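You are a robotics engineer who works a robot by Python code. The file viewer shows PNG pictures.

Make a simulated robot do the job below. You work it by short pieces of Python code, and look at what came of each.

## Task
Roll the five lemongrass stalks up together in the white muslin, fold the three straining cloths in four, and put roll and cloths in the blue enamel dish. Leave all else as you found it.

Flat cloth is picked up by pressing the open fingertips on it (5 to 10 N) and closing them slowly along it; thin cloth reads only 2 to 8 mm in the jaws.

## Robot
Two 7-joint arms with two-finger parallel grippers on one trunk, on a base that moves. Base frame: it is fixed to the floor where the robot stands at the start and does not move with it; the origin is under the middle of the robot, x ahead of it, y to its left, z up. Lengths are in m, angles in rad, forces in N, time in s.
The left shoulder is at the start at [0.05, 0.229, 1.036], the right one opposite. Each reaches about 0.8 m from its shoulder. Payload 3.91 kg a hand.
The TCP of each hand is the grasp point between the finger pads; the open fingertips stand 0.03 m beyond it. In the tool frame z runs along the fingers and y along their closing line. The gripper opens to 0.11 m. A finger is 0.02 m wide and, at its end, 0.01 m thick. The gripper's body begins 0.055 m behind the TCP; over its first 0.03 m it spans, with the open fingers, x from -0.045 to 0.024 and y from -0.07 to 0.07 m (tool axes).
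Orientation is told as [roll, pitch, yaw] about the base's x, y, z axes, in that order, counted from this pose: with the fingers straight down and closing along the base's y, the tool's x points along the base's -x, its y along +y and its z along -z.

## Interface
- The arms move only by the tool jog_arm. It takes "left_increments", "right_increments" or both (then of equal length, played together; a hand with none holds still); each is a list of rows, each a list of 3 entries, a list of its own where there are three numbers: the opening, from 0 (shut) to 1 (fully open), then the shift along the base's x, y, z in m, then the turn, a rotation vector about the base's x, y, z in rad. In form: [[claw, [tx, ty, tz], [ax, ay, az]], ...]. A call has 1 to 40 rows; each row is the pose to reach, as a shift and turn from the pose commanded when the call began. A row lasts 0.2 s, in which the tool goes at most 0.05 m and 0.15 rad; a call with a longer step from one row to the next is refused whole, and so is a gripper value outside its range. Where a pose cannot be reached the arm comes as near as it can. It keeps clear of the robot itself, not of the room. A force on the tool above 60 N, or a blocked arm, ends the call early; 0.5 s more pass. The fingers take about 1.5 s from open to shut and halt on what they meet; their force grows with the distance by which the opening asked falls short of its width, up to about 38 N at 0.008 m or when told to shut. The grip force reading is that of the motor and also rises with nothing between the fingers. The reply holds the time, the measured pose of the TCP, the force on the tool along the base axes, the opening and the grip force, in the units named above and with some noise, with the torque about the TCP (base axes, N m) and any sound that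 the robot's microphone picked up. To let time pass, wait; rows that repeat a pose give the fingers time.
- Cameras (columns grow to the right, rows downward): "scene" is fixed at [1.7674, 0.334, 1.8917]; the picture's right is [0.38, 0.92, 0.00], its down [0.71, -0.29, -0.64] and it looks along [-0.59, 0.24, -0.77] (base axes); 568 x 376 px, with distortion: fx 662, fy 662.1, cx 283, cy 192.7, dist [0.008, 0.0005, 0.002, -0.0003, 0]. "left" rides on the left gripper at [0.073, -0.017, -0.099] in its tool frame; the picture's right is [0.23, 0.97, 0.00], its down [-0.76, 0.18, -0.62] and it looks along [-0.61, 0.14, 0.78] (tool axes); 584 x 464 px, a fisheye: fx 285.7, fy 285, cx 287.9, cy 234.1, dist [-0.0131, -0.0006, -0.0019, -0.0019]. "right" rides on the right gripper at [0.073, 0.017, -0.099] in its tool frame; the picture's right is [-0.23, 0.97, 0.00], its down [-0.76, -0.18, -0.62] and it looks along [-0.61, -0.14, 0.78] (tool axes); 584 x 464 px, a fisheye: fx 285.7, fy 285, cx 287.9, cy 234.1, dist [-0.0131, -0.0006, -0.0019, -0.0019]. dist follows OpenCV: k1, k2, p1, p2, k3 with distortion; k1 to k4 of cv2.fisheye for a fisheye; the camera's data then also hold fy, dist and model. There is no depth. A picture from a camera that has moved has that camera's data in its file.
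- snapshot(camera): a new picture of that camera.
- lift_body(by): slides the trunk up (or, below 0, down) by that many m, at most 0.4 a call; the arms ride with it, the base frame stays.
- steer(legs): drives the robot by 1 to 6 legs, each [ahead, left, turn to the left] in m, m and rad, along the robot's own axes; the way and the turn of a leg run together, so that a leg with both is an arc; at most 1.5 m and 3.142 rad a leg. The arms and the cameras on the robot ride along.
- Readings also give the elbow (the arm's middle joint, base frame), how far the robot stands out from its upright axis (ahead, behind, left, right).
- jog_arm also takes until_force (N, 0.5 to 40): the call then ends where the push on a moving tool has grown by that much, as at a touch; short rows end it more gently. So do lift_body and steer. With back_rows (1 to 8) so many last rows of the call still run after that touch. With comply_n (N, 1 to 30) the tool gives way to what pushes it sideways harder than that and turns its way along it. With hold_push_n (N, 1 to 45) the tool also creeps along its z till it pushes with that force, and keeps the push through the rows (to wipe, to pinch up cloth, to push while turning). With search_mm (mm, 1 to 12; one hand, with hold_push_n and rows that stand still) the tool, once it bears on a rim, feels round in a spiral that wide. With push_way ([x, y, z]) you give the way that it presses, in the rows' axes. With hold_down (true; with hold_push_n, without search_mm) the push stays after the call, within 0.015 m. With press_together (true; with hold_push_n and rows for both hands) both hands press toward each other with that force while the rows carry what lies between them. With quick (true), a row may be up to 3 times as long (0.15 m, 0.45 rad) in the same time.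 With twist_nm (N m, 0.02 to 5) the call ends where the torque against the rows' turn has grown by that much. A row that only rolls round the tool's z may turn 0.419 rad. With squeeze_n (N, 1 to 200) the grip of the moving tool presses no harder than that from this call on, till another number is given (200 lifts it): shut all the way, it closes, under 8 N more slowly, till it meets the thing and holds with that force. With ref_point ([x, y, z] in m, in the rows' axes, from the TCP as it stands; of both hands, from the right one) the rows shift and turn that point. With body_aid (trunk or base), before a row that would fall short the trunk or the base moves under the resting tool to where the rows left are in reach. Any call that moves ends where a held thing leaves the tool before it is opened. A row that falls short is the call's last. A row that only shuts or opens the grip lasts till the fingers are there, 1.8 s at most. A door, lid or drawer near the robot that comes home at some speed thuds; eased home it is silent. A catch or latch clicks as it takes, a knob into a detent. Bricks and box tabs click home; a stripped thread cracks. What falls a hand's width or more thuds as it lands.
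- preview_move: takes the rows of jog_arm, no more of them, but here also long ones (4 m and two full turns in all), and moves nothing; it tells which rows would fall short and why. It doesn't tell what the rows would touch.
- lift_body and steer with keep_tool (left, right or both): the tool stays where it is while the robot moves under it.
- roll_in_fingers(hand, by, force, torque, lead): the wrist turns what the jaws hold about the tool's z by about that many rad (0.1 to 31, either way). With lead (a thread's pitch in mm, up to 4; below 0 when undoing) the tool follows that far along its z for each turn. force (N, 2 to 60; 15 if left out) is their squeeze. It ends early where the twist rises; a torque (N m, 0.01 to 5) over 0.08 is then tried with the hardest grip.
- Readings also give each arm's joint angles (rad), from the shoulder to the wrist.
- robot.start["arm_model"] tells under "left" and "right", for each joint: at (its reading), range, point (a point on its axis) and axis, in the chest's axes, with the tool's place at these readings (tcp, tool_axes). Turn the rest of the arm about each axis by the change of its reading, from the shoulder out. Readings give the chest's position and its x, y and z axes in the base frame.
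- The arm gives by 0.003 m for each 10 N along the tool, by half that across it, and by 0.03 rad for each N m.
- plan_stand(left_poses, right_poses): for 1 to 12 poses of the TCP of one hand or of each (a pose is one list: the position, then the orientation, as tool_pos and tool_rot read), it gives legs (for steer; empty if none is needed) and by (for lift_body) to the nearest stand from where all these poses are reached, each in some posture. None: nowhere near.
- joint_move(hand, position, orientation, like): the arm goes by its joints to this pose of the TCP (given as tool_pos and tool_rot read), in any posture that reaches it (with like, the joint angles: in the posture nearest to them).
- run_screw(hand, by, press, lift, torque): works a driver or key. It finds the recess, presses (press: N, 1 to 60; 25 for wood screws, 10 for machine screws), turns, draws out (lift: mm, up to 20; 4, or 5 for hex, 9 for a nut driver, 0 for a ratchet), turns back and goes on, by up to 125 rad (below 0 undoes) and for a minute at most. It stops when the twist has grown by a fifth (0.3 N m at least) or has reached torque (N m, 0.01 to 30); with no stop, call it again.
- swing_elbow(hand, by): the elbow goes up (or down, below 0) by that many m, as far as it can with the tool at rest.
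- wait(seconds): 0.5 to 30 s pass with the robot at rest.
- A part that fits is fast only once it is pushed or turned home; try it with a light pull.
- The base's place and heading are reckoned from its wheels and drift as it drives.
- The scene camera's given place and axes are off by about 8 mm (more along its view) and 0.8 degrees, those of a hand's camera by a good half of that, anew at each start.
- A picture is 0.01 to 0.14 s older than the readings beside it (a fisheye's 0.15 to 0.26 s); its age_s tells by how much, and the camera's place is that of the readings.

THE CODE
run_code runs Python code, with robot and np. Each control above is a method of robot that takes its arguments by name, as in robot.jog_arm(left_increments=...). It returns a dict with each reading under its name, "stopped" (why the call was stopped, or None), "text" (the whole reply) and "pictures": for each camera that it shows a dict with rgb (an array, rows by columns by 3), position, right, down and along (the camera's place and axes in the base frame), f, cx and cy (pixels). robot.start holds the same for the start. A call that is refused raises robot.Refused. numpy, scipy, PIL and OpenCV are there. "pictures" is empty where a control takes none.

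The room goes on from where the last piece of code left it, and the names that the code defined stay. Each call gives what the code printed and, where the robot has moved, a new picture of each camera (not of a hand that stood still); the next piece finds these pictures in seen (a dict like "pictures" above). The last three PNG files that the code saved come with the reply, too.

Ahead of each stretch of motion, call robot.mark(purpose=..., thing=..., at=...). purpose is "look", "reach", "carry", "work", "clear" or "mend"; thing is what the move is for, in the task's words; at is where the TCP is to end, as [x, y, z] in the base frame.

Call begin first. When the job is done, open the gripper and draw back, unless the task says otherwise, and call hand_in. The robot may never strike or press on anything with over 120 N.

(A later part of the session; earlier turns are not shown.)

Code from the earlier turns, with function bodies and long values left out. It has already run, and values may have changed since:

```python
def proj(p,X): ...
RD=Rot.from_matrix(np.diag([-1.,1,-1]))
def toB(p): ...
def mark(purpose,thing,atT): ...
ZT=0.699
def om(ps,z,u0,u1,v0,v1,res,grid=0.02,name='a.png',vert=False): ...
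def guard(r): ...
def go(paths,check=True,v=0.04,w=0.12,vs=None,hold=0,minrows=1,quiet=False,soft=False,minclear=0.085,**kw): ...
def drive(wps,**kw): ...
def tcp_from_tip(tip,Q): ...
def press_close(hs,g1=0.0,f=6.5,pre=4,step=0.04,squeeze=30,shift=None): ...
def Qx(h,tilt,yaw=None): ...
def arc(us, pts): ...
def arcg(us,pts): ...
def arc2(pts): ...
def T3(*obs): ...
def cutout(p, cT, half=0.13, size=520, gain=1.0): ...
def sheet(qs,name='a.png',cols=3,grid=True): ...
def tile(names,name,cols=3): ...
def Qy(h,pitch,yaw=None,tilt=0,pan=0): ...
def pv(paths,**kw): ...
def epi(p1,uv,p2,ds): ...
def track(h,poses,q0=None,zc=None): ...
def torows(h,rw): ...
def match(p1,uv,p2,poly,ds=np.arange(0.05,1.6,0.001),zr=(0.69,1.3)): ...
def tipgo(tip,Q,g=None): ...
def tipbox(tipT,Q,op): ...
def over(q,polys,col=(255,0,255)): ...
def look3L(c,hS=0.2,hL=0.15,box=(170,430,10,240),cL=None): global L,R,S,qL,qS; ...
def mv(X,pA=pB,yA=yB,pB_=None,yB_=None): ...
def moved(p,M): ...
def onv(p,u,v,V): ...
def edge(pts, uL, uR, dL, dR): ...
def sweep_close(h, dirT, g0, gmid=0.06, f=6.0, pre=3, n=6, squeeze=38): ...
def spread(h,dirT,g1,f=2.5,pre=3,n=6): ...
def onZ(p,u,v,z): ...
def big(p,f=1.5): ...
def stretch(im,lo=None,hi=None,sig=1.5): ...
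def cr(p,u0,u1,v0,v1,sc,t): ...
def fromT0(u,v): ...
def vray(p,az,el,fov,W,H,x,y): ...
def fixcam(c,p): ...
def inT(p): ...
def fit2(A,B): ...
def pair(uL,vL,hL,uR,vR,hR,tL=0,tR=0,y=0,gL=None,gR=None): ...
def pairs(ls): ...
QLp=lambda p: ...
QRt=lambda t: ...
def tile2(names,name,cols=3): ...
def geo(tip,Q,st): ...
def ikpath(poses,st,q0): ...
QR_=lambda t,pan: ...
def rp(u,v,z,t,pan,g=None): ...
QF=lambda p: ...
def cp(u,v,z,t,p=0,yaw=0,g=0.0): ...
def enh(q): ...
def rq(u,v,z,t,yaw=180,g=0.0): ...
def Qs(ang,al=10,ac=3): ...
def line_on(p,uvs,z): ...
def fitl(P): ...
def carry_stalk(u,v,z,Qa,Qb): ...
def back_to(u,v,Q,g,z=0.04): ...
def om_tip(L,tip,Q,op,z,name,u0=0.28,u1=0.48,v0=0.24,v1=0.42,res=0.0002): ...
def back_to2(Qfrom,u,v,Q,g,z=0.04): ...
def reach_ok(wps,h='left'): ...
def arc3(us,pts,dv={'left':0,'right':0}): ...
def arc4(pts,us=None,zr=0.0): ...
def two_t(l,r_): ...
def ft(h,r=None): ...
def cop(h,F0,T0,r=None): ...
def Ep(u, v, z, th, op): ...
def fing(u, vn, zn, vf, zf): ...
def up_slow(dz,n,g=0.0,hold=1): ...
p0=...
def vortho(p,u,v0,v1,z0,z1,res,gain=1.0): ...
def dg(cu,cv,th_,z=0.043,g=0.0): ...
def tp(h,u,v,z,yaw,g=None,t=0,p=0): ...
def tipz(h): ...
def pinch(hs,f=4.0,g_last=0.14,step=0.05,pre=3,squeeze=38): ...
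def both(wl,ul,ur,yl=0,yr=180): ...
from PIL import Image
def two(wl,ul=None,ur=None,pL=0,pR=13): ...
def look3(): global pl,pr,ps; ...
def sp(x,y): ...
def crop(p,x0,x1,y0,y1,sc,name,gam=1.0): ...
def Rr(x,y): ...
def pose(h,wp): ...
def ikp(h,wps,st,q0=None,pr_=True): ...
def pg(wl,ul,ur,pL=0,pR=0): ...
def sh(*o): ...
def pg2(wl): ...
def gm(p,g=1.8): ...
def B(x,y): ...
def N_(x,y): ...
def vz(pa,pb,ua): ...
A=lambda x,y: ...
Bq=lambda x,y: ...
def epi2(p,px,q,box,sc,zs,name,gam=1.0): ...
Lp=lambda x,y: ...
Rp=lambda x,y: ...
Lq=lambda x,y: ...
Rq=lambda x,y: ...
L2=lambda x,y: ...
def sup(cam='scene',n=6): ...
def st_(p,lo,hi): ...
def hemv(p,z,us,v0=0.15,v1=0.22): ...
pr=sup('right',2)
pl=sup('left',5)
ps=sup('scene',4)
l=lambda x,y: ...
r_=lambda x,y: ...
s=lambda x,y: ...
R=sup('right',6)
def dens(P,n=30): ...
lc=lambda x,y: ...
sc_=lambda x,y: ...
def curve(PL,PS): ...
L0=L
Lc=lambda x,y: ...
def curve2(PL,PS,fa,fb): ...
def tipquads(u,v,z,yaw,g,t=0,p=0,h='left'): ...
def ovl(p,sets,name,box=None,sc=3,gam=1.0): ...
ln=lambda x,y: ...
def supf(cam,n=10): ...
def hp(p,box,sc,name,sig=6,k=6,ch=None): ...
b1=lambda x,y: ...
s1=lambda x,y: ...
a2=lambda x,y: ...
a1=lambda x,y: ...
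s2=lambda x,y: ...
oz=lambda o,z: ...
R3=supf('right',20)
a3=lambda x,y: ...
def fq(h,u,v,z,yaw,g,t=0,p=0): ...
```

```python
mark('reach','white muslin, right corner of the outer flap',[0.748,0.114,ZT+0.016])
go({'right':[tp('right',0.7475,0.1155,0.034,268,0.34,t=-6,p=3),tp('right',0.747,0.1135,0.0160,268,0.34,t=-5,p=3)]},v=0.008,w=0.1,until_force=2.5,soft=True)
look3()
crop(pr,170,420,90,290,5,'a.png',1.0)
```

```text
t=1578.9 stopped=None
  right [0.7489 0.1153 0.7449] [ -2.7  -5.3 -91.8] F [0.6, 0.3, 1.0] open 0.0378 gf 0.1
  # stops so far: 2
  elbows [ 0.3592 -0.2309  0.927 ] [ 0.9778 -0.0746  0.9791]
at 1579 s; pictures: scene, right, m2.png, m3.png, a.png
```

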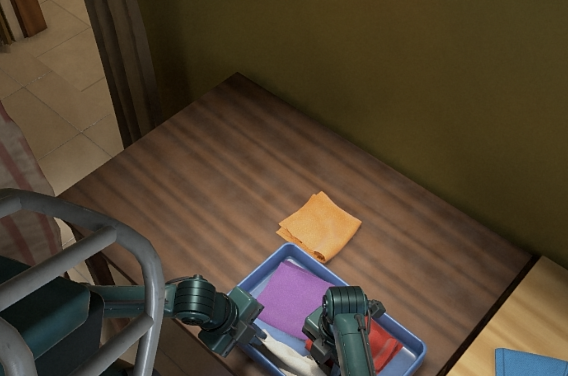

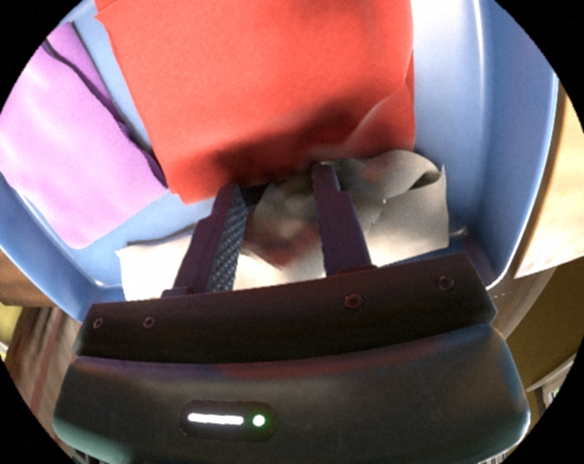

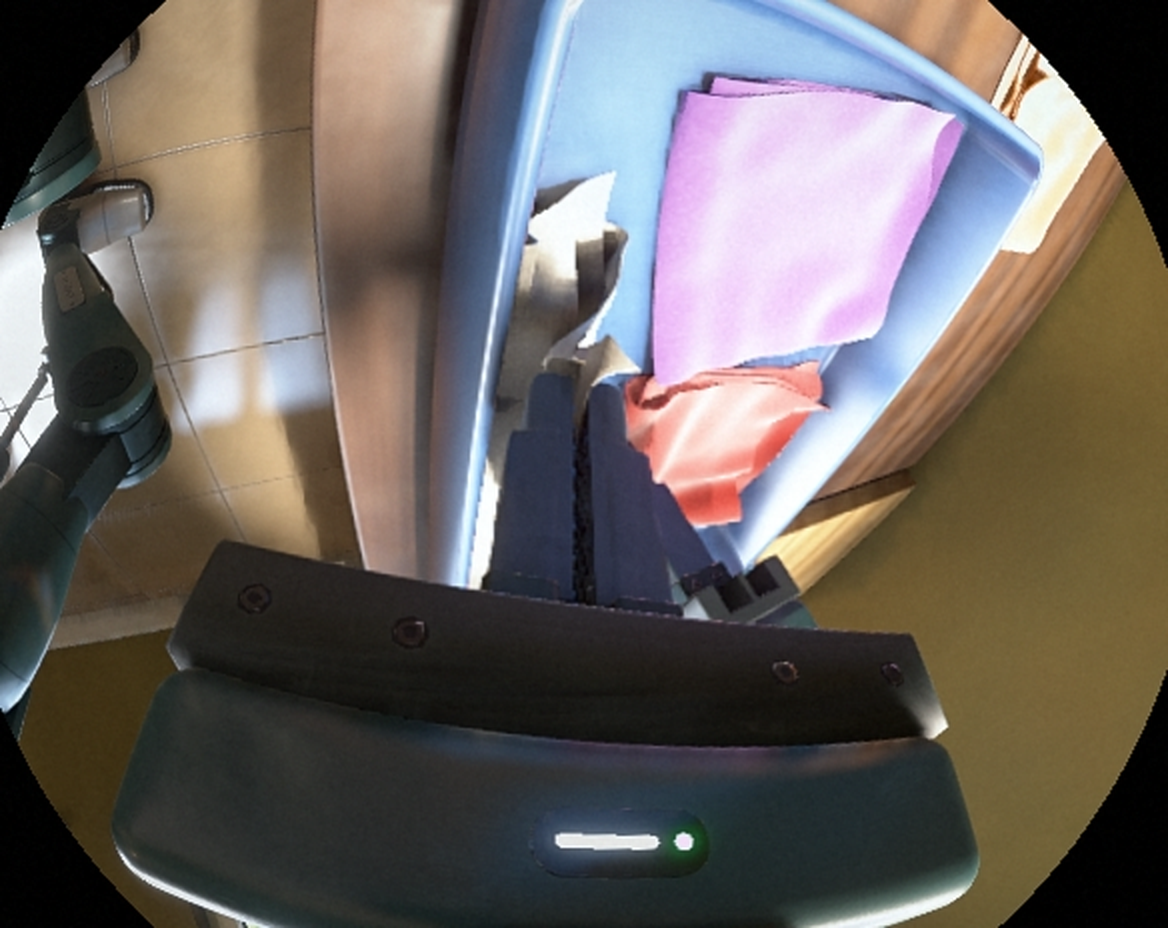

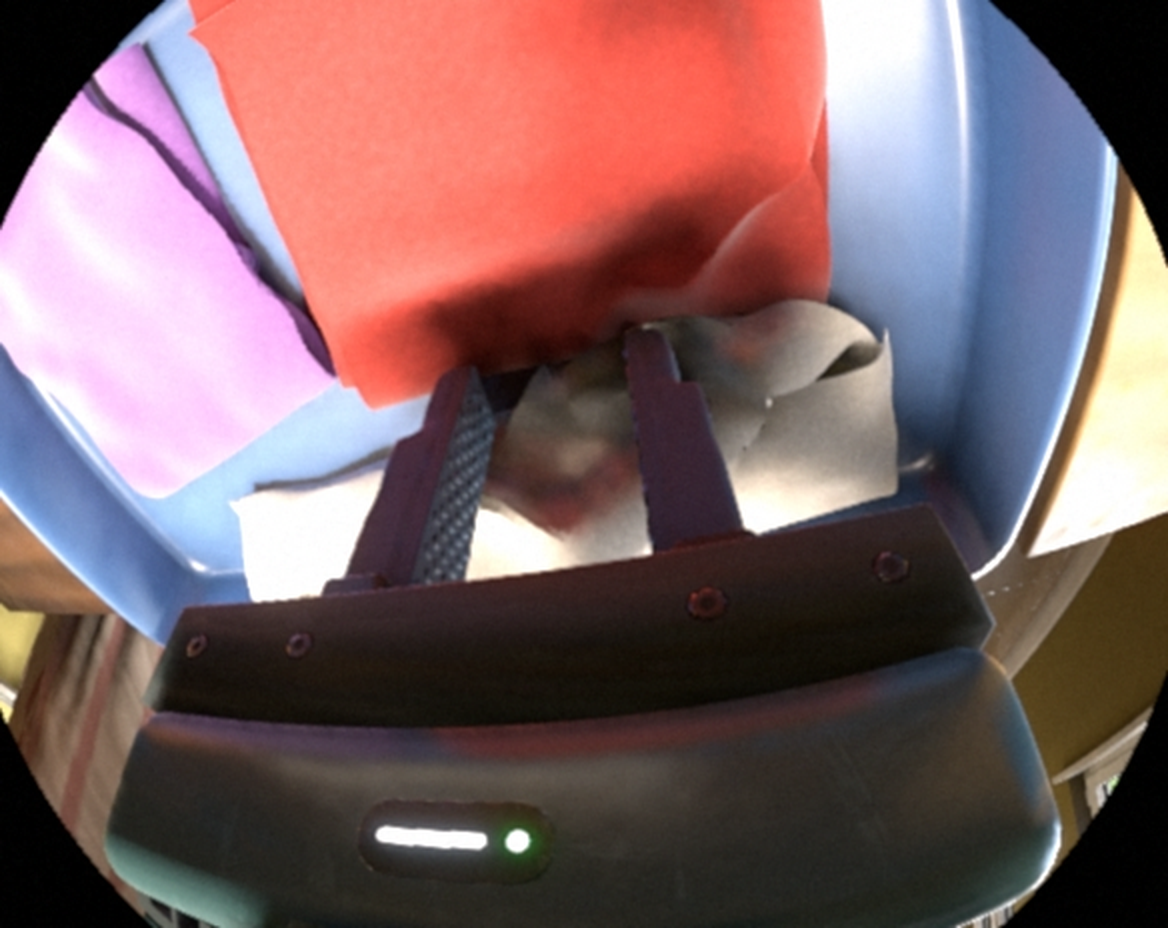

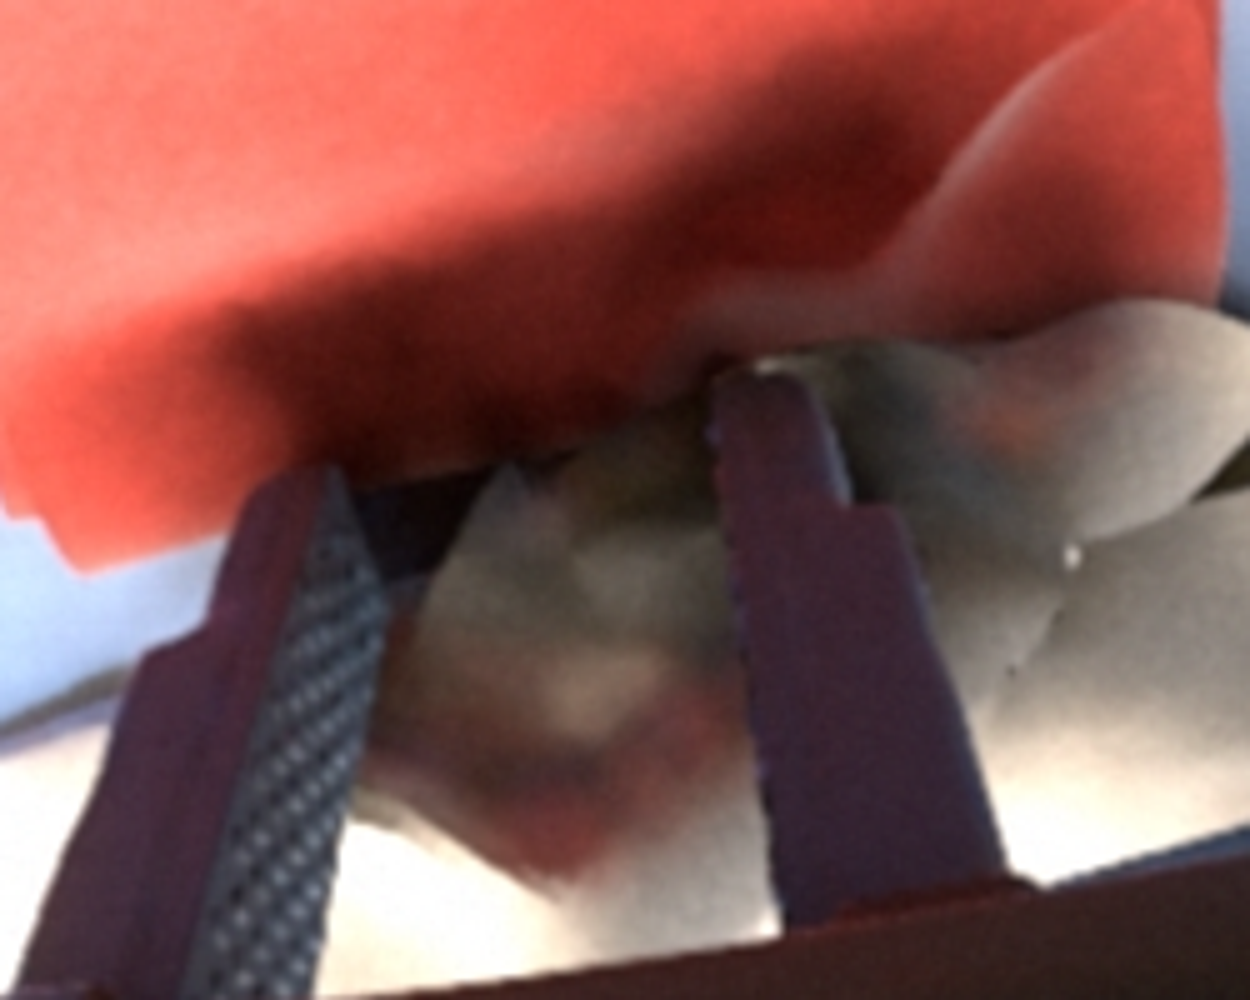

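```python
mark('reach','white muslin, right corner of the outer flap',[0.762,0.112,ZT+0.016])
go({'right':[tp('right',0.7575,0.1120,0.0150,268,0.14,t=-3,p=1)]},minrows=5)
go({'right':[tp('right',0.761,0.1118,0.0155,268,0.0,t=-3,p=1)]},minrows=1,hold=3,squeeze_n=38)
look3()
crop(pr,170,420,90,290,5,'a.png',1.0)
```

```text
t=1580.2 stopped=None
  right [0.7571 0.1135 0.744 ] [ -1.   -2.8 -91.8] F [0.4, 0.3, 0.2] open 0.014 gf 0.0
  # stops so far: 2
  elbows [ 0.3592 -0.2309  0.927 ] [ 0.9876 -0.0767  0.9759]
t=1581.1 stopped=None
  right [0.7624 0.1135 0.7442] [ -0.7  -3.1 -92.2] F [0.3, 0.0, 0.3] open 0.0022 gf 11.8
  # stops so far: 2
  elbows [ 0.3592 -0.2309  0.927 ] [ 0.9912 -0.077   0.976 ]
at 1582 s; pictures: scene, right, m2.png, m3.png, a.png
```

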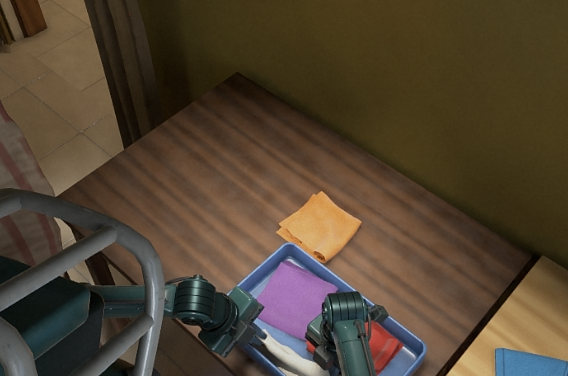

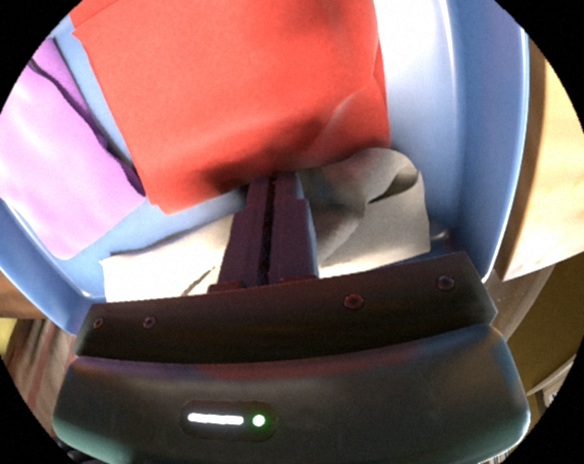

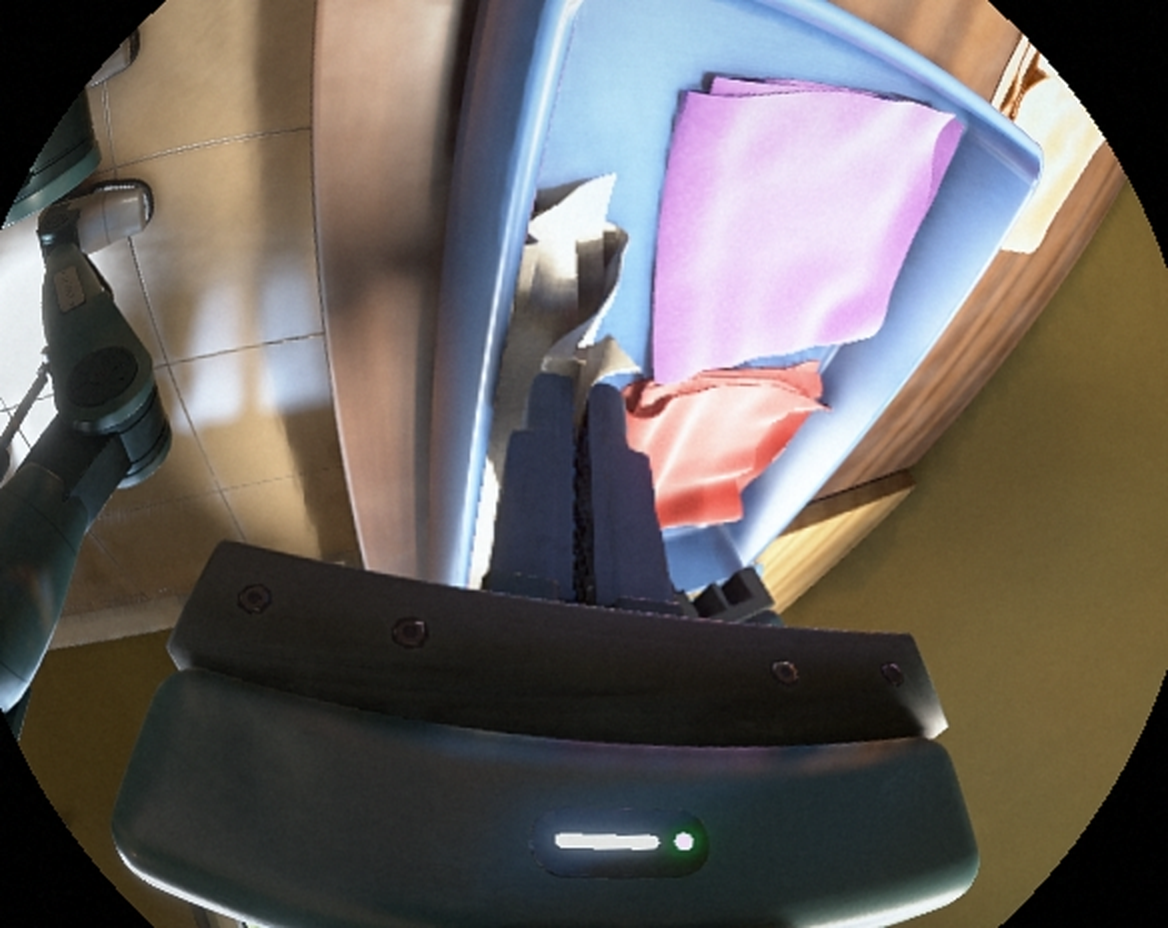

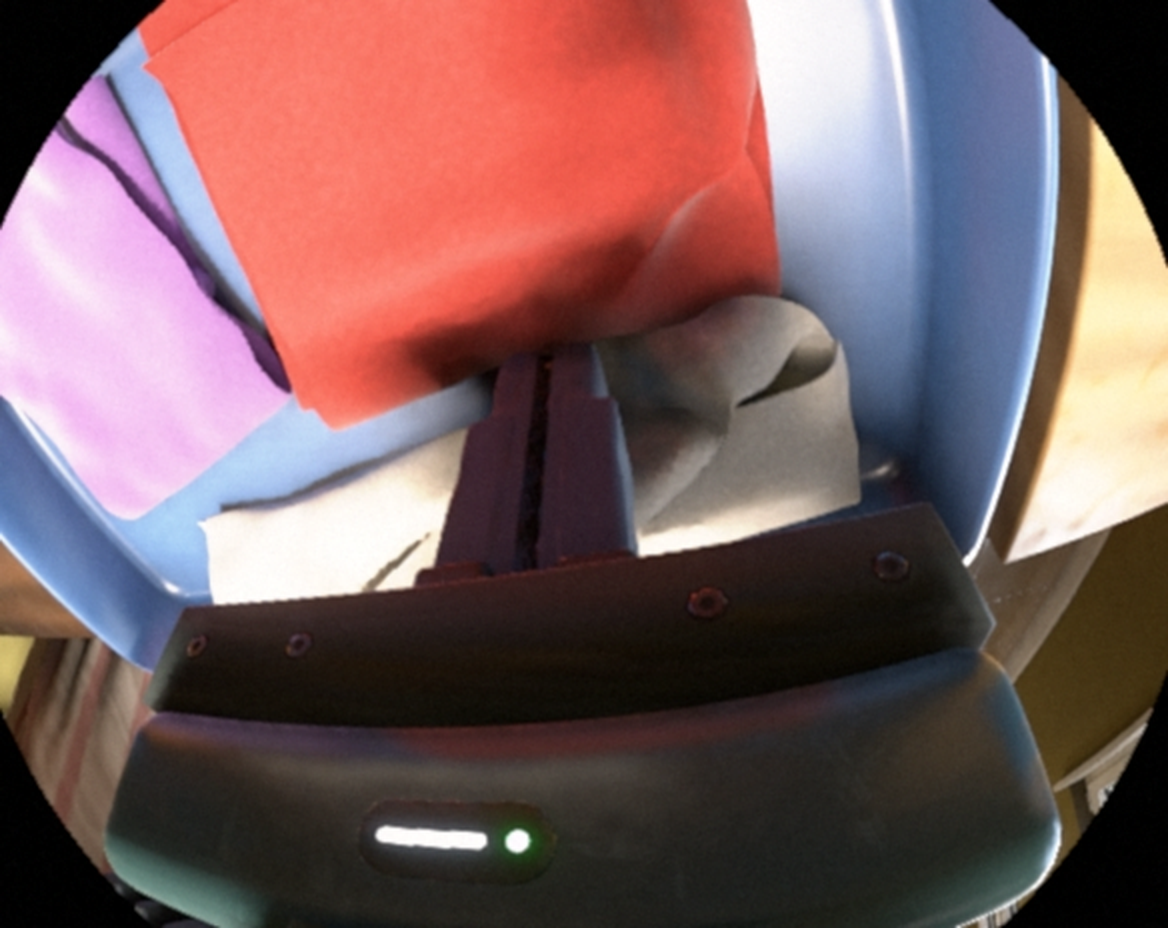

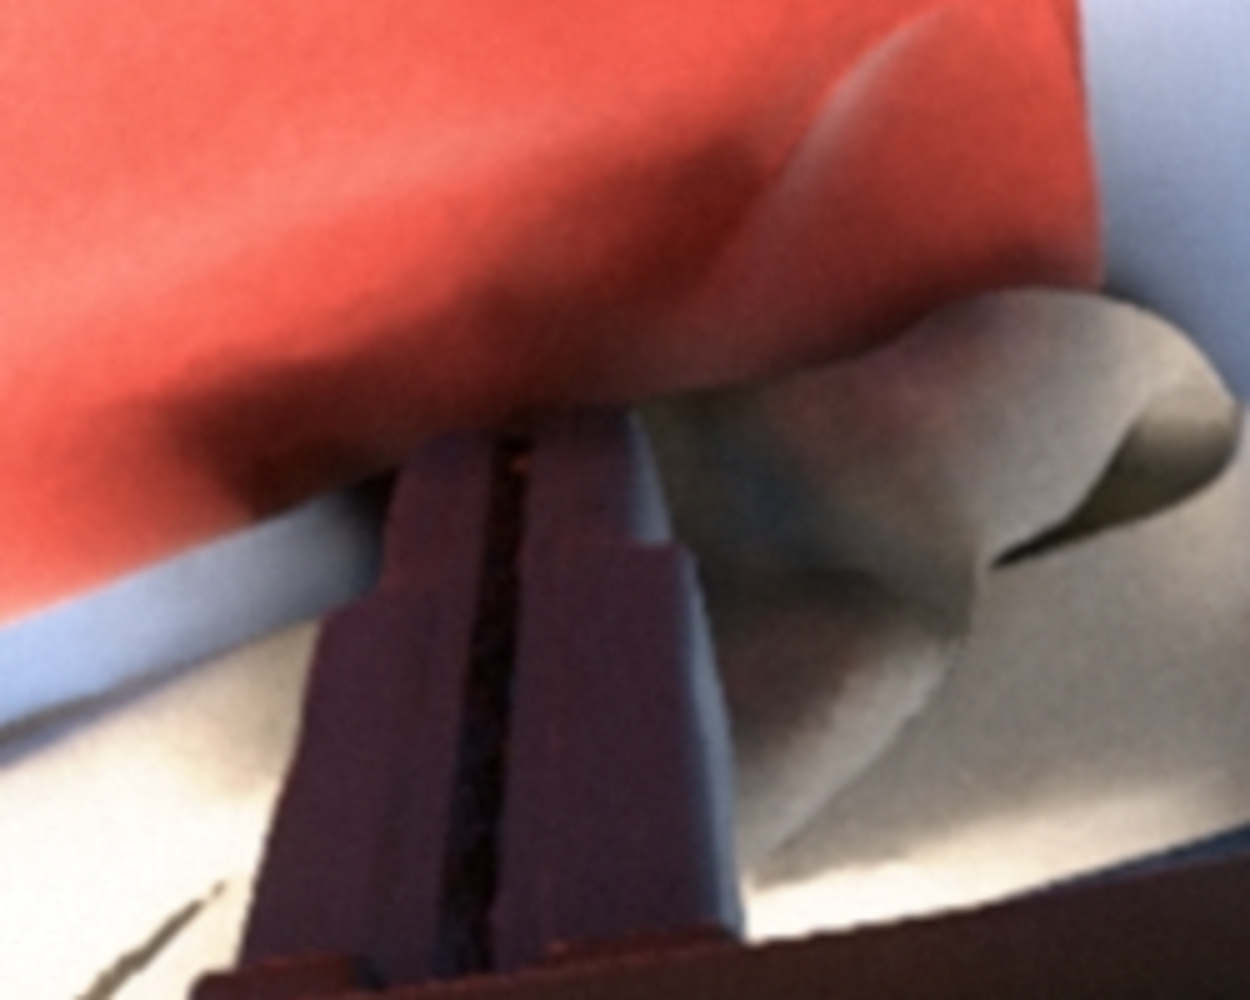

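```python
mark('work','white muslin, right corner of the outer flap',[0.772,0.112,ZT+0.055])
go({'right':[tp('right',0.763,0.112,0.032,266,0.0,t=-3,p=1),tp('right',0.772,0.110,0.055,250,0.0,t=0,p=3)]},v=0.012,w=0.1)
look3()
```

```text
t=1583.2 stopped=None
  right [0.7734 0.11   0.7844] [  -3.    -1.3 -110. ] F [0.7, 0.5, 0.1] open 0.0022 gf 11.8
  # stops so far: 2
  elbows [ 0.3592 -0.2309  0.927 ] [ 1.0204 -0.0842  0.9709]
at 1583 s; pictures: scene, right, m1.png, m2.png, m3.png
```

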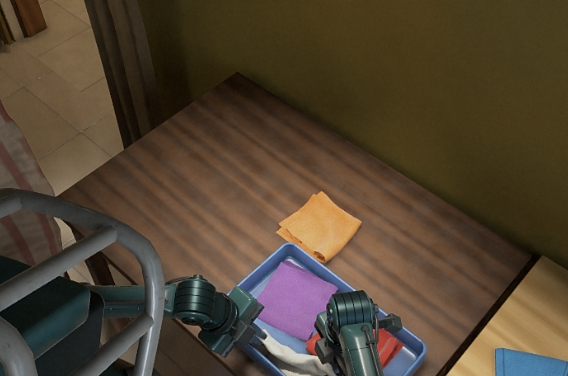

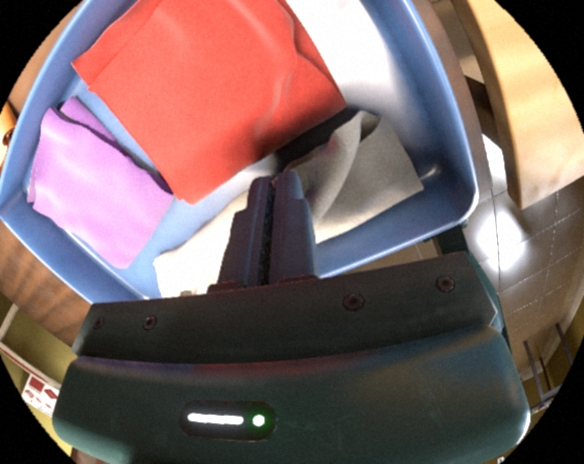

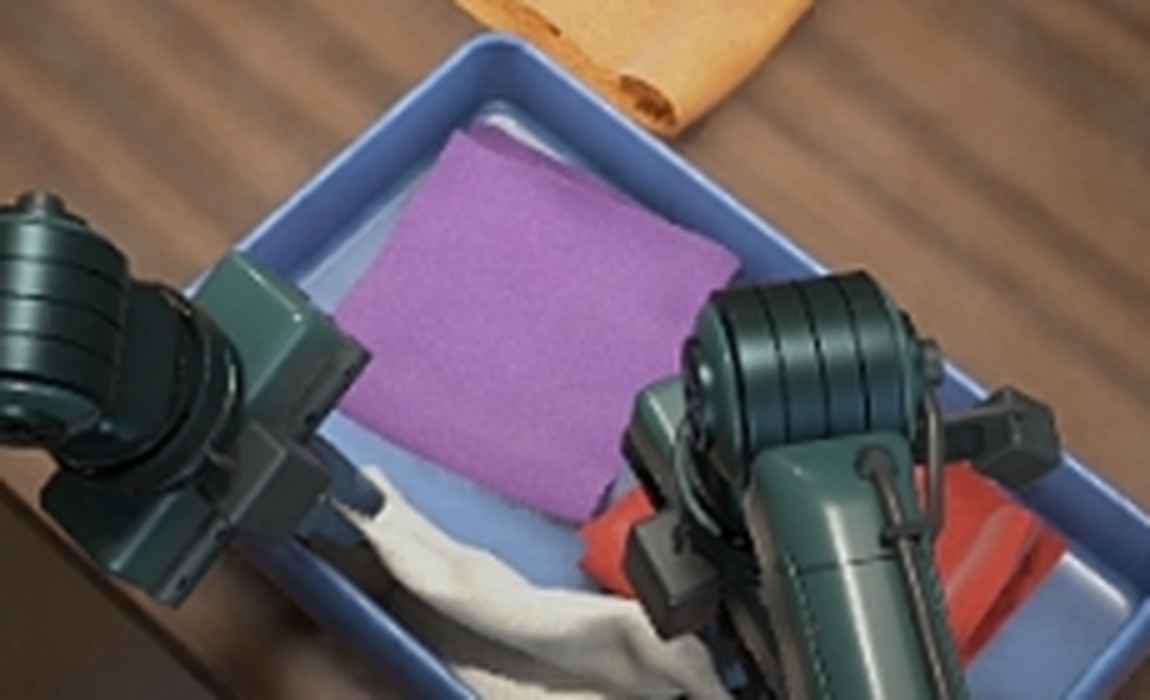

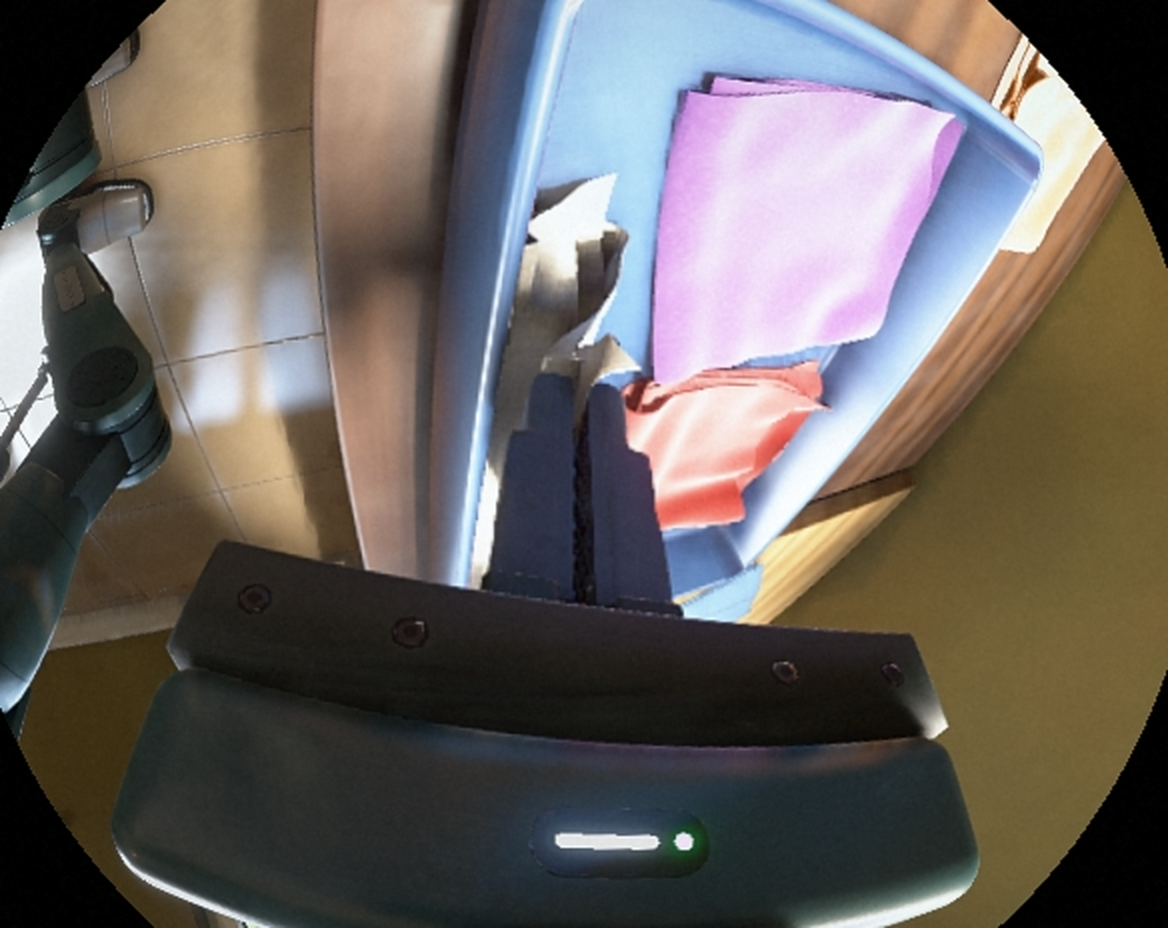

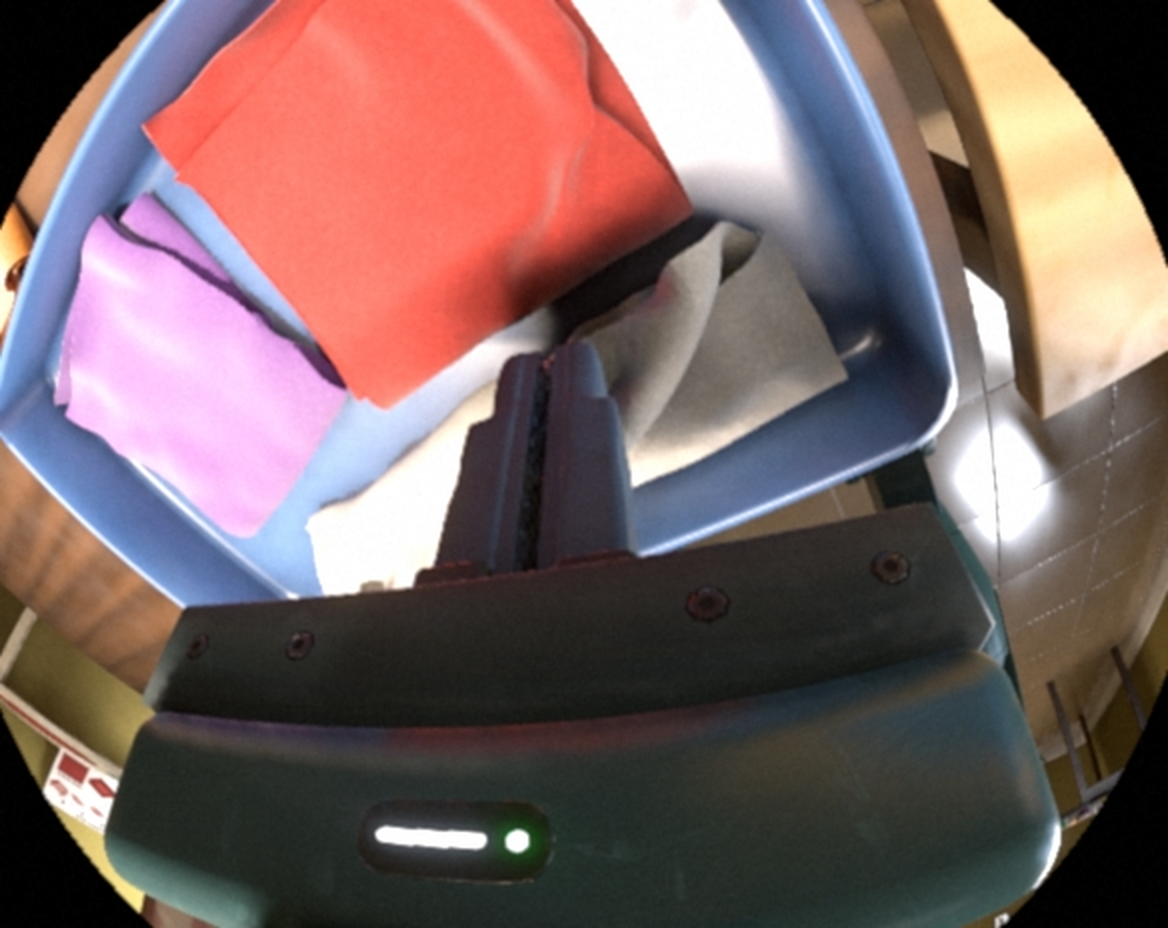

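```python
mark('work','white muslin, right corner of the outer flap',[0.817,0.075,ZT+0.07])
go({'right':[tp('right',0.793,0.100,0.067,220,0.0,t=4,p=6),tp('right',0.810,0.087,0.072,195,0.0,t=10,p=9),tp('right',0.817,0.072,0.069,180,0.0,t=18,p=11)]},v=0.012,w=0.13)
look3()
```

```text
t=1585.8 stopped=None
  right [0.8217 0.062  0.7968] [ -18.1  -10.6 -176.6] F [-2.0, -2.4, 0.3] open 0.0022 gf 11.6
  # stops so far: 2
  elbows [ 0.3592 -0.2309  0.927 ] [ 1.0846 -0.1913  0.9119]
at 1586 s; pictures: scene, right, m1.png, m2.png, m3.png
```

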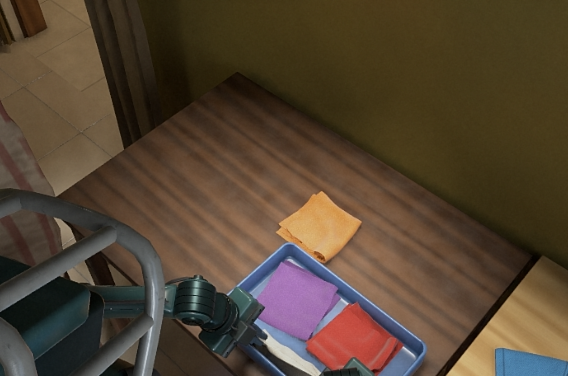

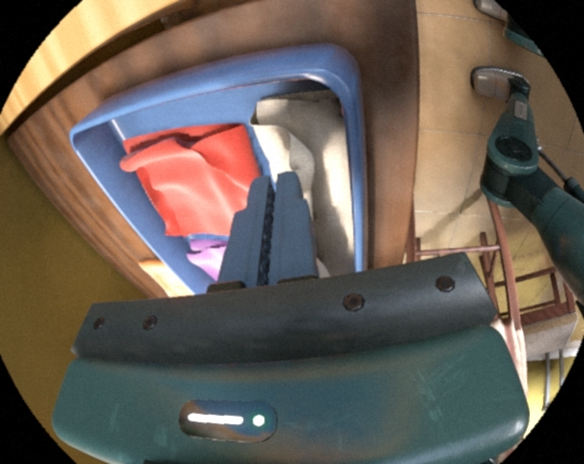

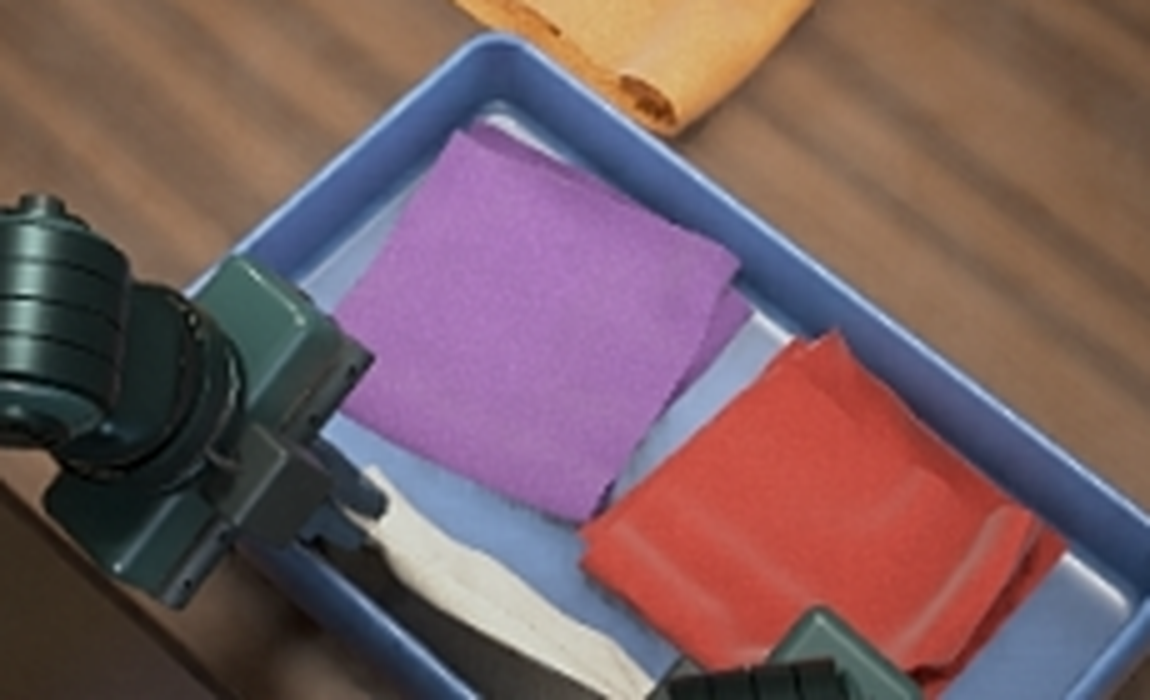

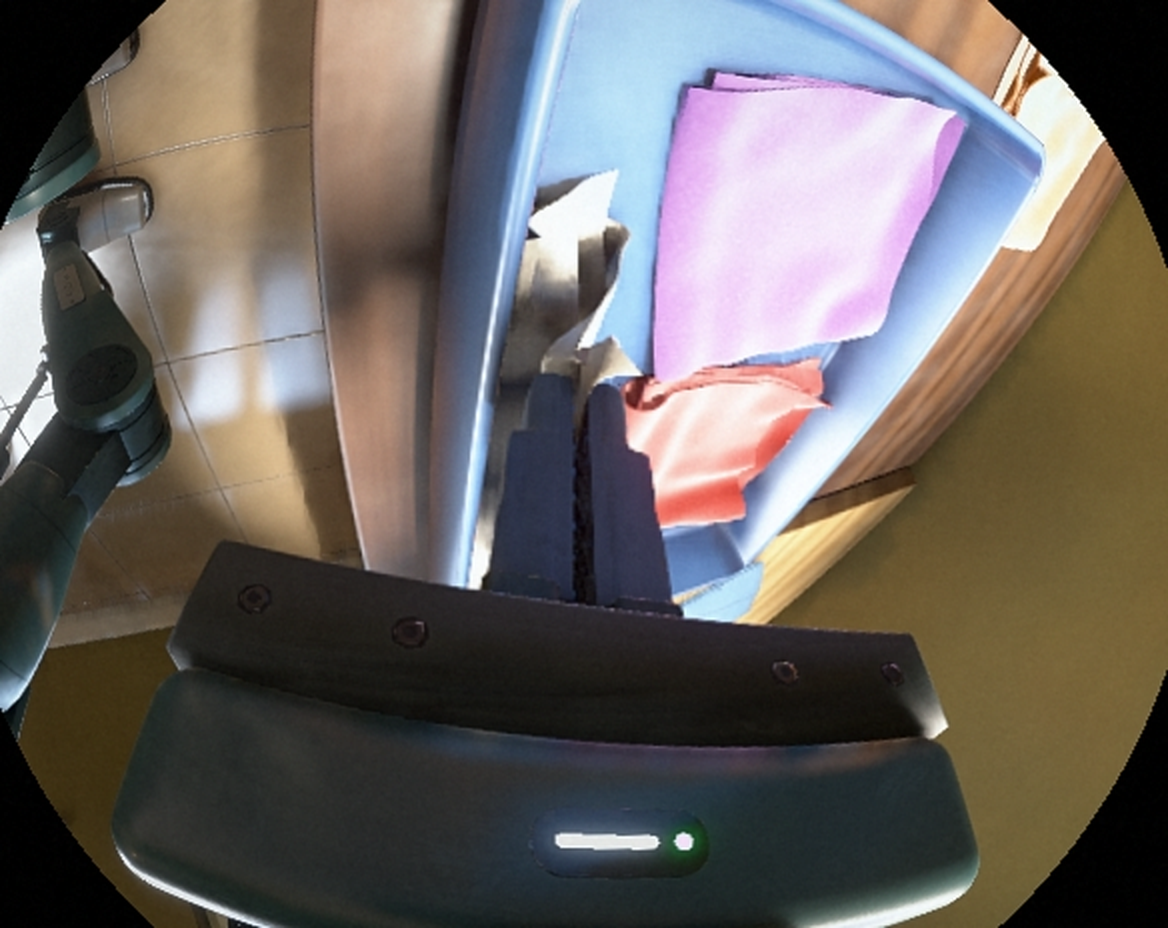

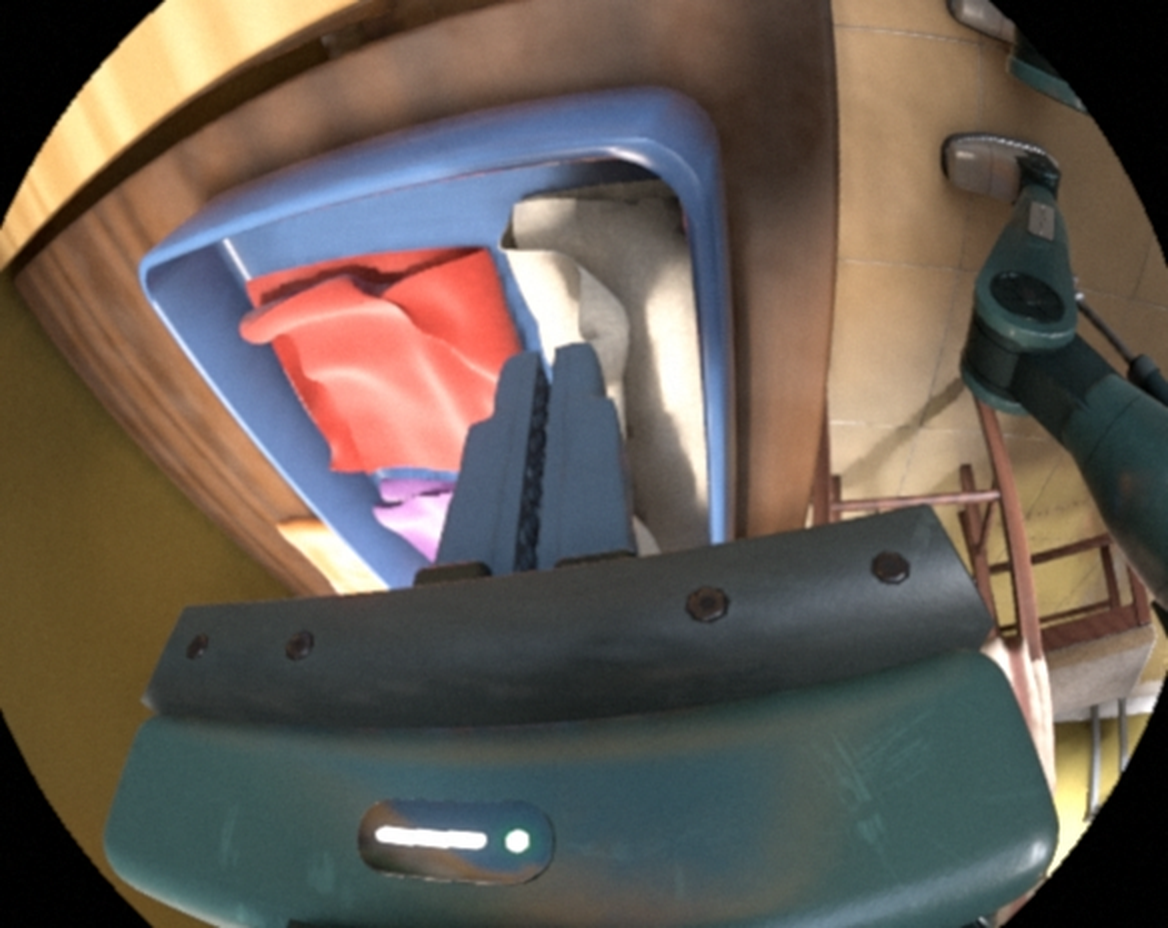

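```python
om([pl,pr,ps],ZT+0.055,0.56,0.90,0.0,0.13,0.0003,0.01,'a.png',vert=True)
P0=p0['scene'] if 'scene' in p0 else p0
Image.fromarray(P0['rgb']).resize((1136,752),Image.LANCZOS).save('b.png')
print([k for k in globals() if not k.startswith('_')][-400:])
```

```text
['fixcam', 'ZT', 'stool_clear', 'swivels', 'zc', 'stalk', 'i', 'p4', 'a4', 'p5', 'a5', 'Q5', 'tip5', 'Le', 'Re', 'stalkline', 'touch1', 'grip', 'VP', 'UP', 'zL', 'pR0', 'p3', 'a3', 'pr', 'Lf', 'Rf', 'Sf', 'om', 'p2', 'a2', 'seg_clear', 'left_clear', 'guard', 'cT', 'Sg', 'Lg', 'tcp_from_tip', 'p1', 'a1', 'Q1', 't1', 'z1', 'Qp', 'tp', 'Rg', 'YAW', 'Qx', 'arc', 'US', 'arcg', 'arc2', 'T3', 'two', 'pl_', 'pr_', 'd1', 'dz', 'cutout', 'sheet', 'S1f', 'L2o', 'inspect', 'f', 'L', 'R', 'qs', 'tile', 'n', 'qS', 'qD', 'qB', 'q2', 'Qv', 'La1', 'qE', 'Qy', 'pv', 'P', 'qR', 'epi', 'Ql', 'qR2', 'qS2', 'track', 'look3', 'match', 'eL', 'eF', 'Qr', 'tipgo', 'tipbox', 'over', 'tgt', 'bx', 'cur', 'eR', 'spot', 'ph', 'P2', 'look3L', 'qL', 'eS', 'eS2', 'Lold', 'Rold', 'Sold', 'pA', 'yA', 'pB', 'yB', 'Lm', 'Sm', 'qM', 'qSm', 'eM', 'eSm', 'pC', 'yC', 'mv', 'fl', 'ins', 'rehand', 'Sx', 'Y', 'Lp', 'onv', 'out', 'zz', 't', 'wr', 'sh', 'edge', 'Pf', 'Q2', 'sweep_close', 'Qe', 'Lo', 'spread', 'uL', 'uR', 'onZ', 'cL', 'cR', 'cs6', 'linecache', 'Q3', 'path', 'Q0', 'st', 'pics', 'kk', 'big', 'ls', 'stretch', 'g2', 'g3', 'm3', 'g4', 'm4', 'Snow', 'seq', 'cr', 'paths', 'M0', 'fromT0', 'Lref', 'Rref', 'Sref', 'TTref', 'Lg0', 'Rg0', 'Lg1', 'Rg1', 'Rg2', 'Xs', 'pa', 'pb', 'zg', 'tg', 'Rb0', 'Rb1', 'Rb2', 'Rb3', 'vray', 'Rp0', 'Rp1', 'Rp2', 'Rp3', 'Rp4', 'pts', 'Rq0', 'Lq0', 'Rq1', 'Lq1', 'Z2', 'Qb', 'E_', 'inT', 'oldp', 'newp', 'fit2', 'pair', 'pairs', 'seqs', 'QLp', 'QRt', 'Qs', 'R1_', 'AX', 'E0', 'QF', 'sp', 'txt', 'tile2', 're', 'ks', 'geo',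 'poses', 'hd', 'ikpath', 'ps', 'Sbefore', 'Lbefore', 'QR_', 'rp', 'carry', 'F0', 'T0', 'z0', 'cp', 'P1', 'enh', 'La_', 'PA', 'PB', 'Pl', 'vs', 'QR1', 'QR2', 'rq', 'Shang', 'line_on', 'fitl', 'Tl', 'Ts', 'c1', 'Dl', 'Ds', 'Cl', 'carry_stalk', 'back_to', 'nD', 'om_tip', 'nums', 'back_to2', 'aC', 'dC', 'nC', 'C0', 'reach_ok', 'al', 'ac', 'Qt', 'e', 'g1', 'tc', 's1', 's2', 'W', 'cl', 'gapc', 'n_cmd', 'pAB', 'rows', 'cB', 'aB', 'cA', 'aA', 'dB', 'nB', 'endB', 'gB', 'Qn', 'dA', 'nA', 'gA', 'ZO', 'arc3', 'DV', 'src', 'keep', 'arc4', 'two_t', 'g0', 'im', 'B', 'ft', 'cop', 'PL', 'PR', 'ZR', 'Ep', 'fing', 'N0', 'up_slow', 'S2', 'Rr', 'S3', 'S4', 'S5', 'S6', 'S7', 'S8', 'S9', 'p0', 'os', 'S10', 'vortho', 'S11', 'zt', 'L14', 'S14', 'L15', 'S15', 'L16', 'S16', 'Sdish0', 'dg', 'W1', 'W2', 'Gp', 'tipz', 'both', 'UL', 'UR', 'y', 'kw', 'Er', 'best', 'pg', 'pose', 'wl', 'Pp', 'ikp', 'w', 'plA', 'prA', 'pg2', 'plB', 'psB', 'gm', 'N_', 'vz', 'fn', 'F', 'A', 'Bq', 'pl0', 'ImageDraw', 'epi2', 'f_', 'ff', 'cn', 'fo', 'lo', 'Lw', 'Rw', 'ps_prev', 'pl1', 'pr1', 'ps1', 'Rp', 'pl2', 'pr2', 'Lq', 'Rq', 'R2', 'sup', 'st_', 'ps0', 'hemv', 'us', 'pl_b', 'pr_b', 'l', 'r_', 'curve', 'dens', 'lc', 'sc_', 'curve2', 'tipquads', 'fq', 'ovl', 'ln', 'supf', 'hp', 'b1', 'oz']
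at 1586 s; pictures: a.png, b.png
```

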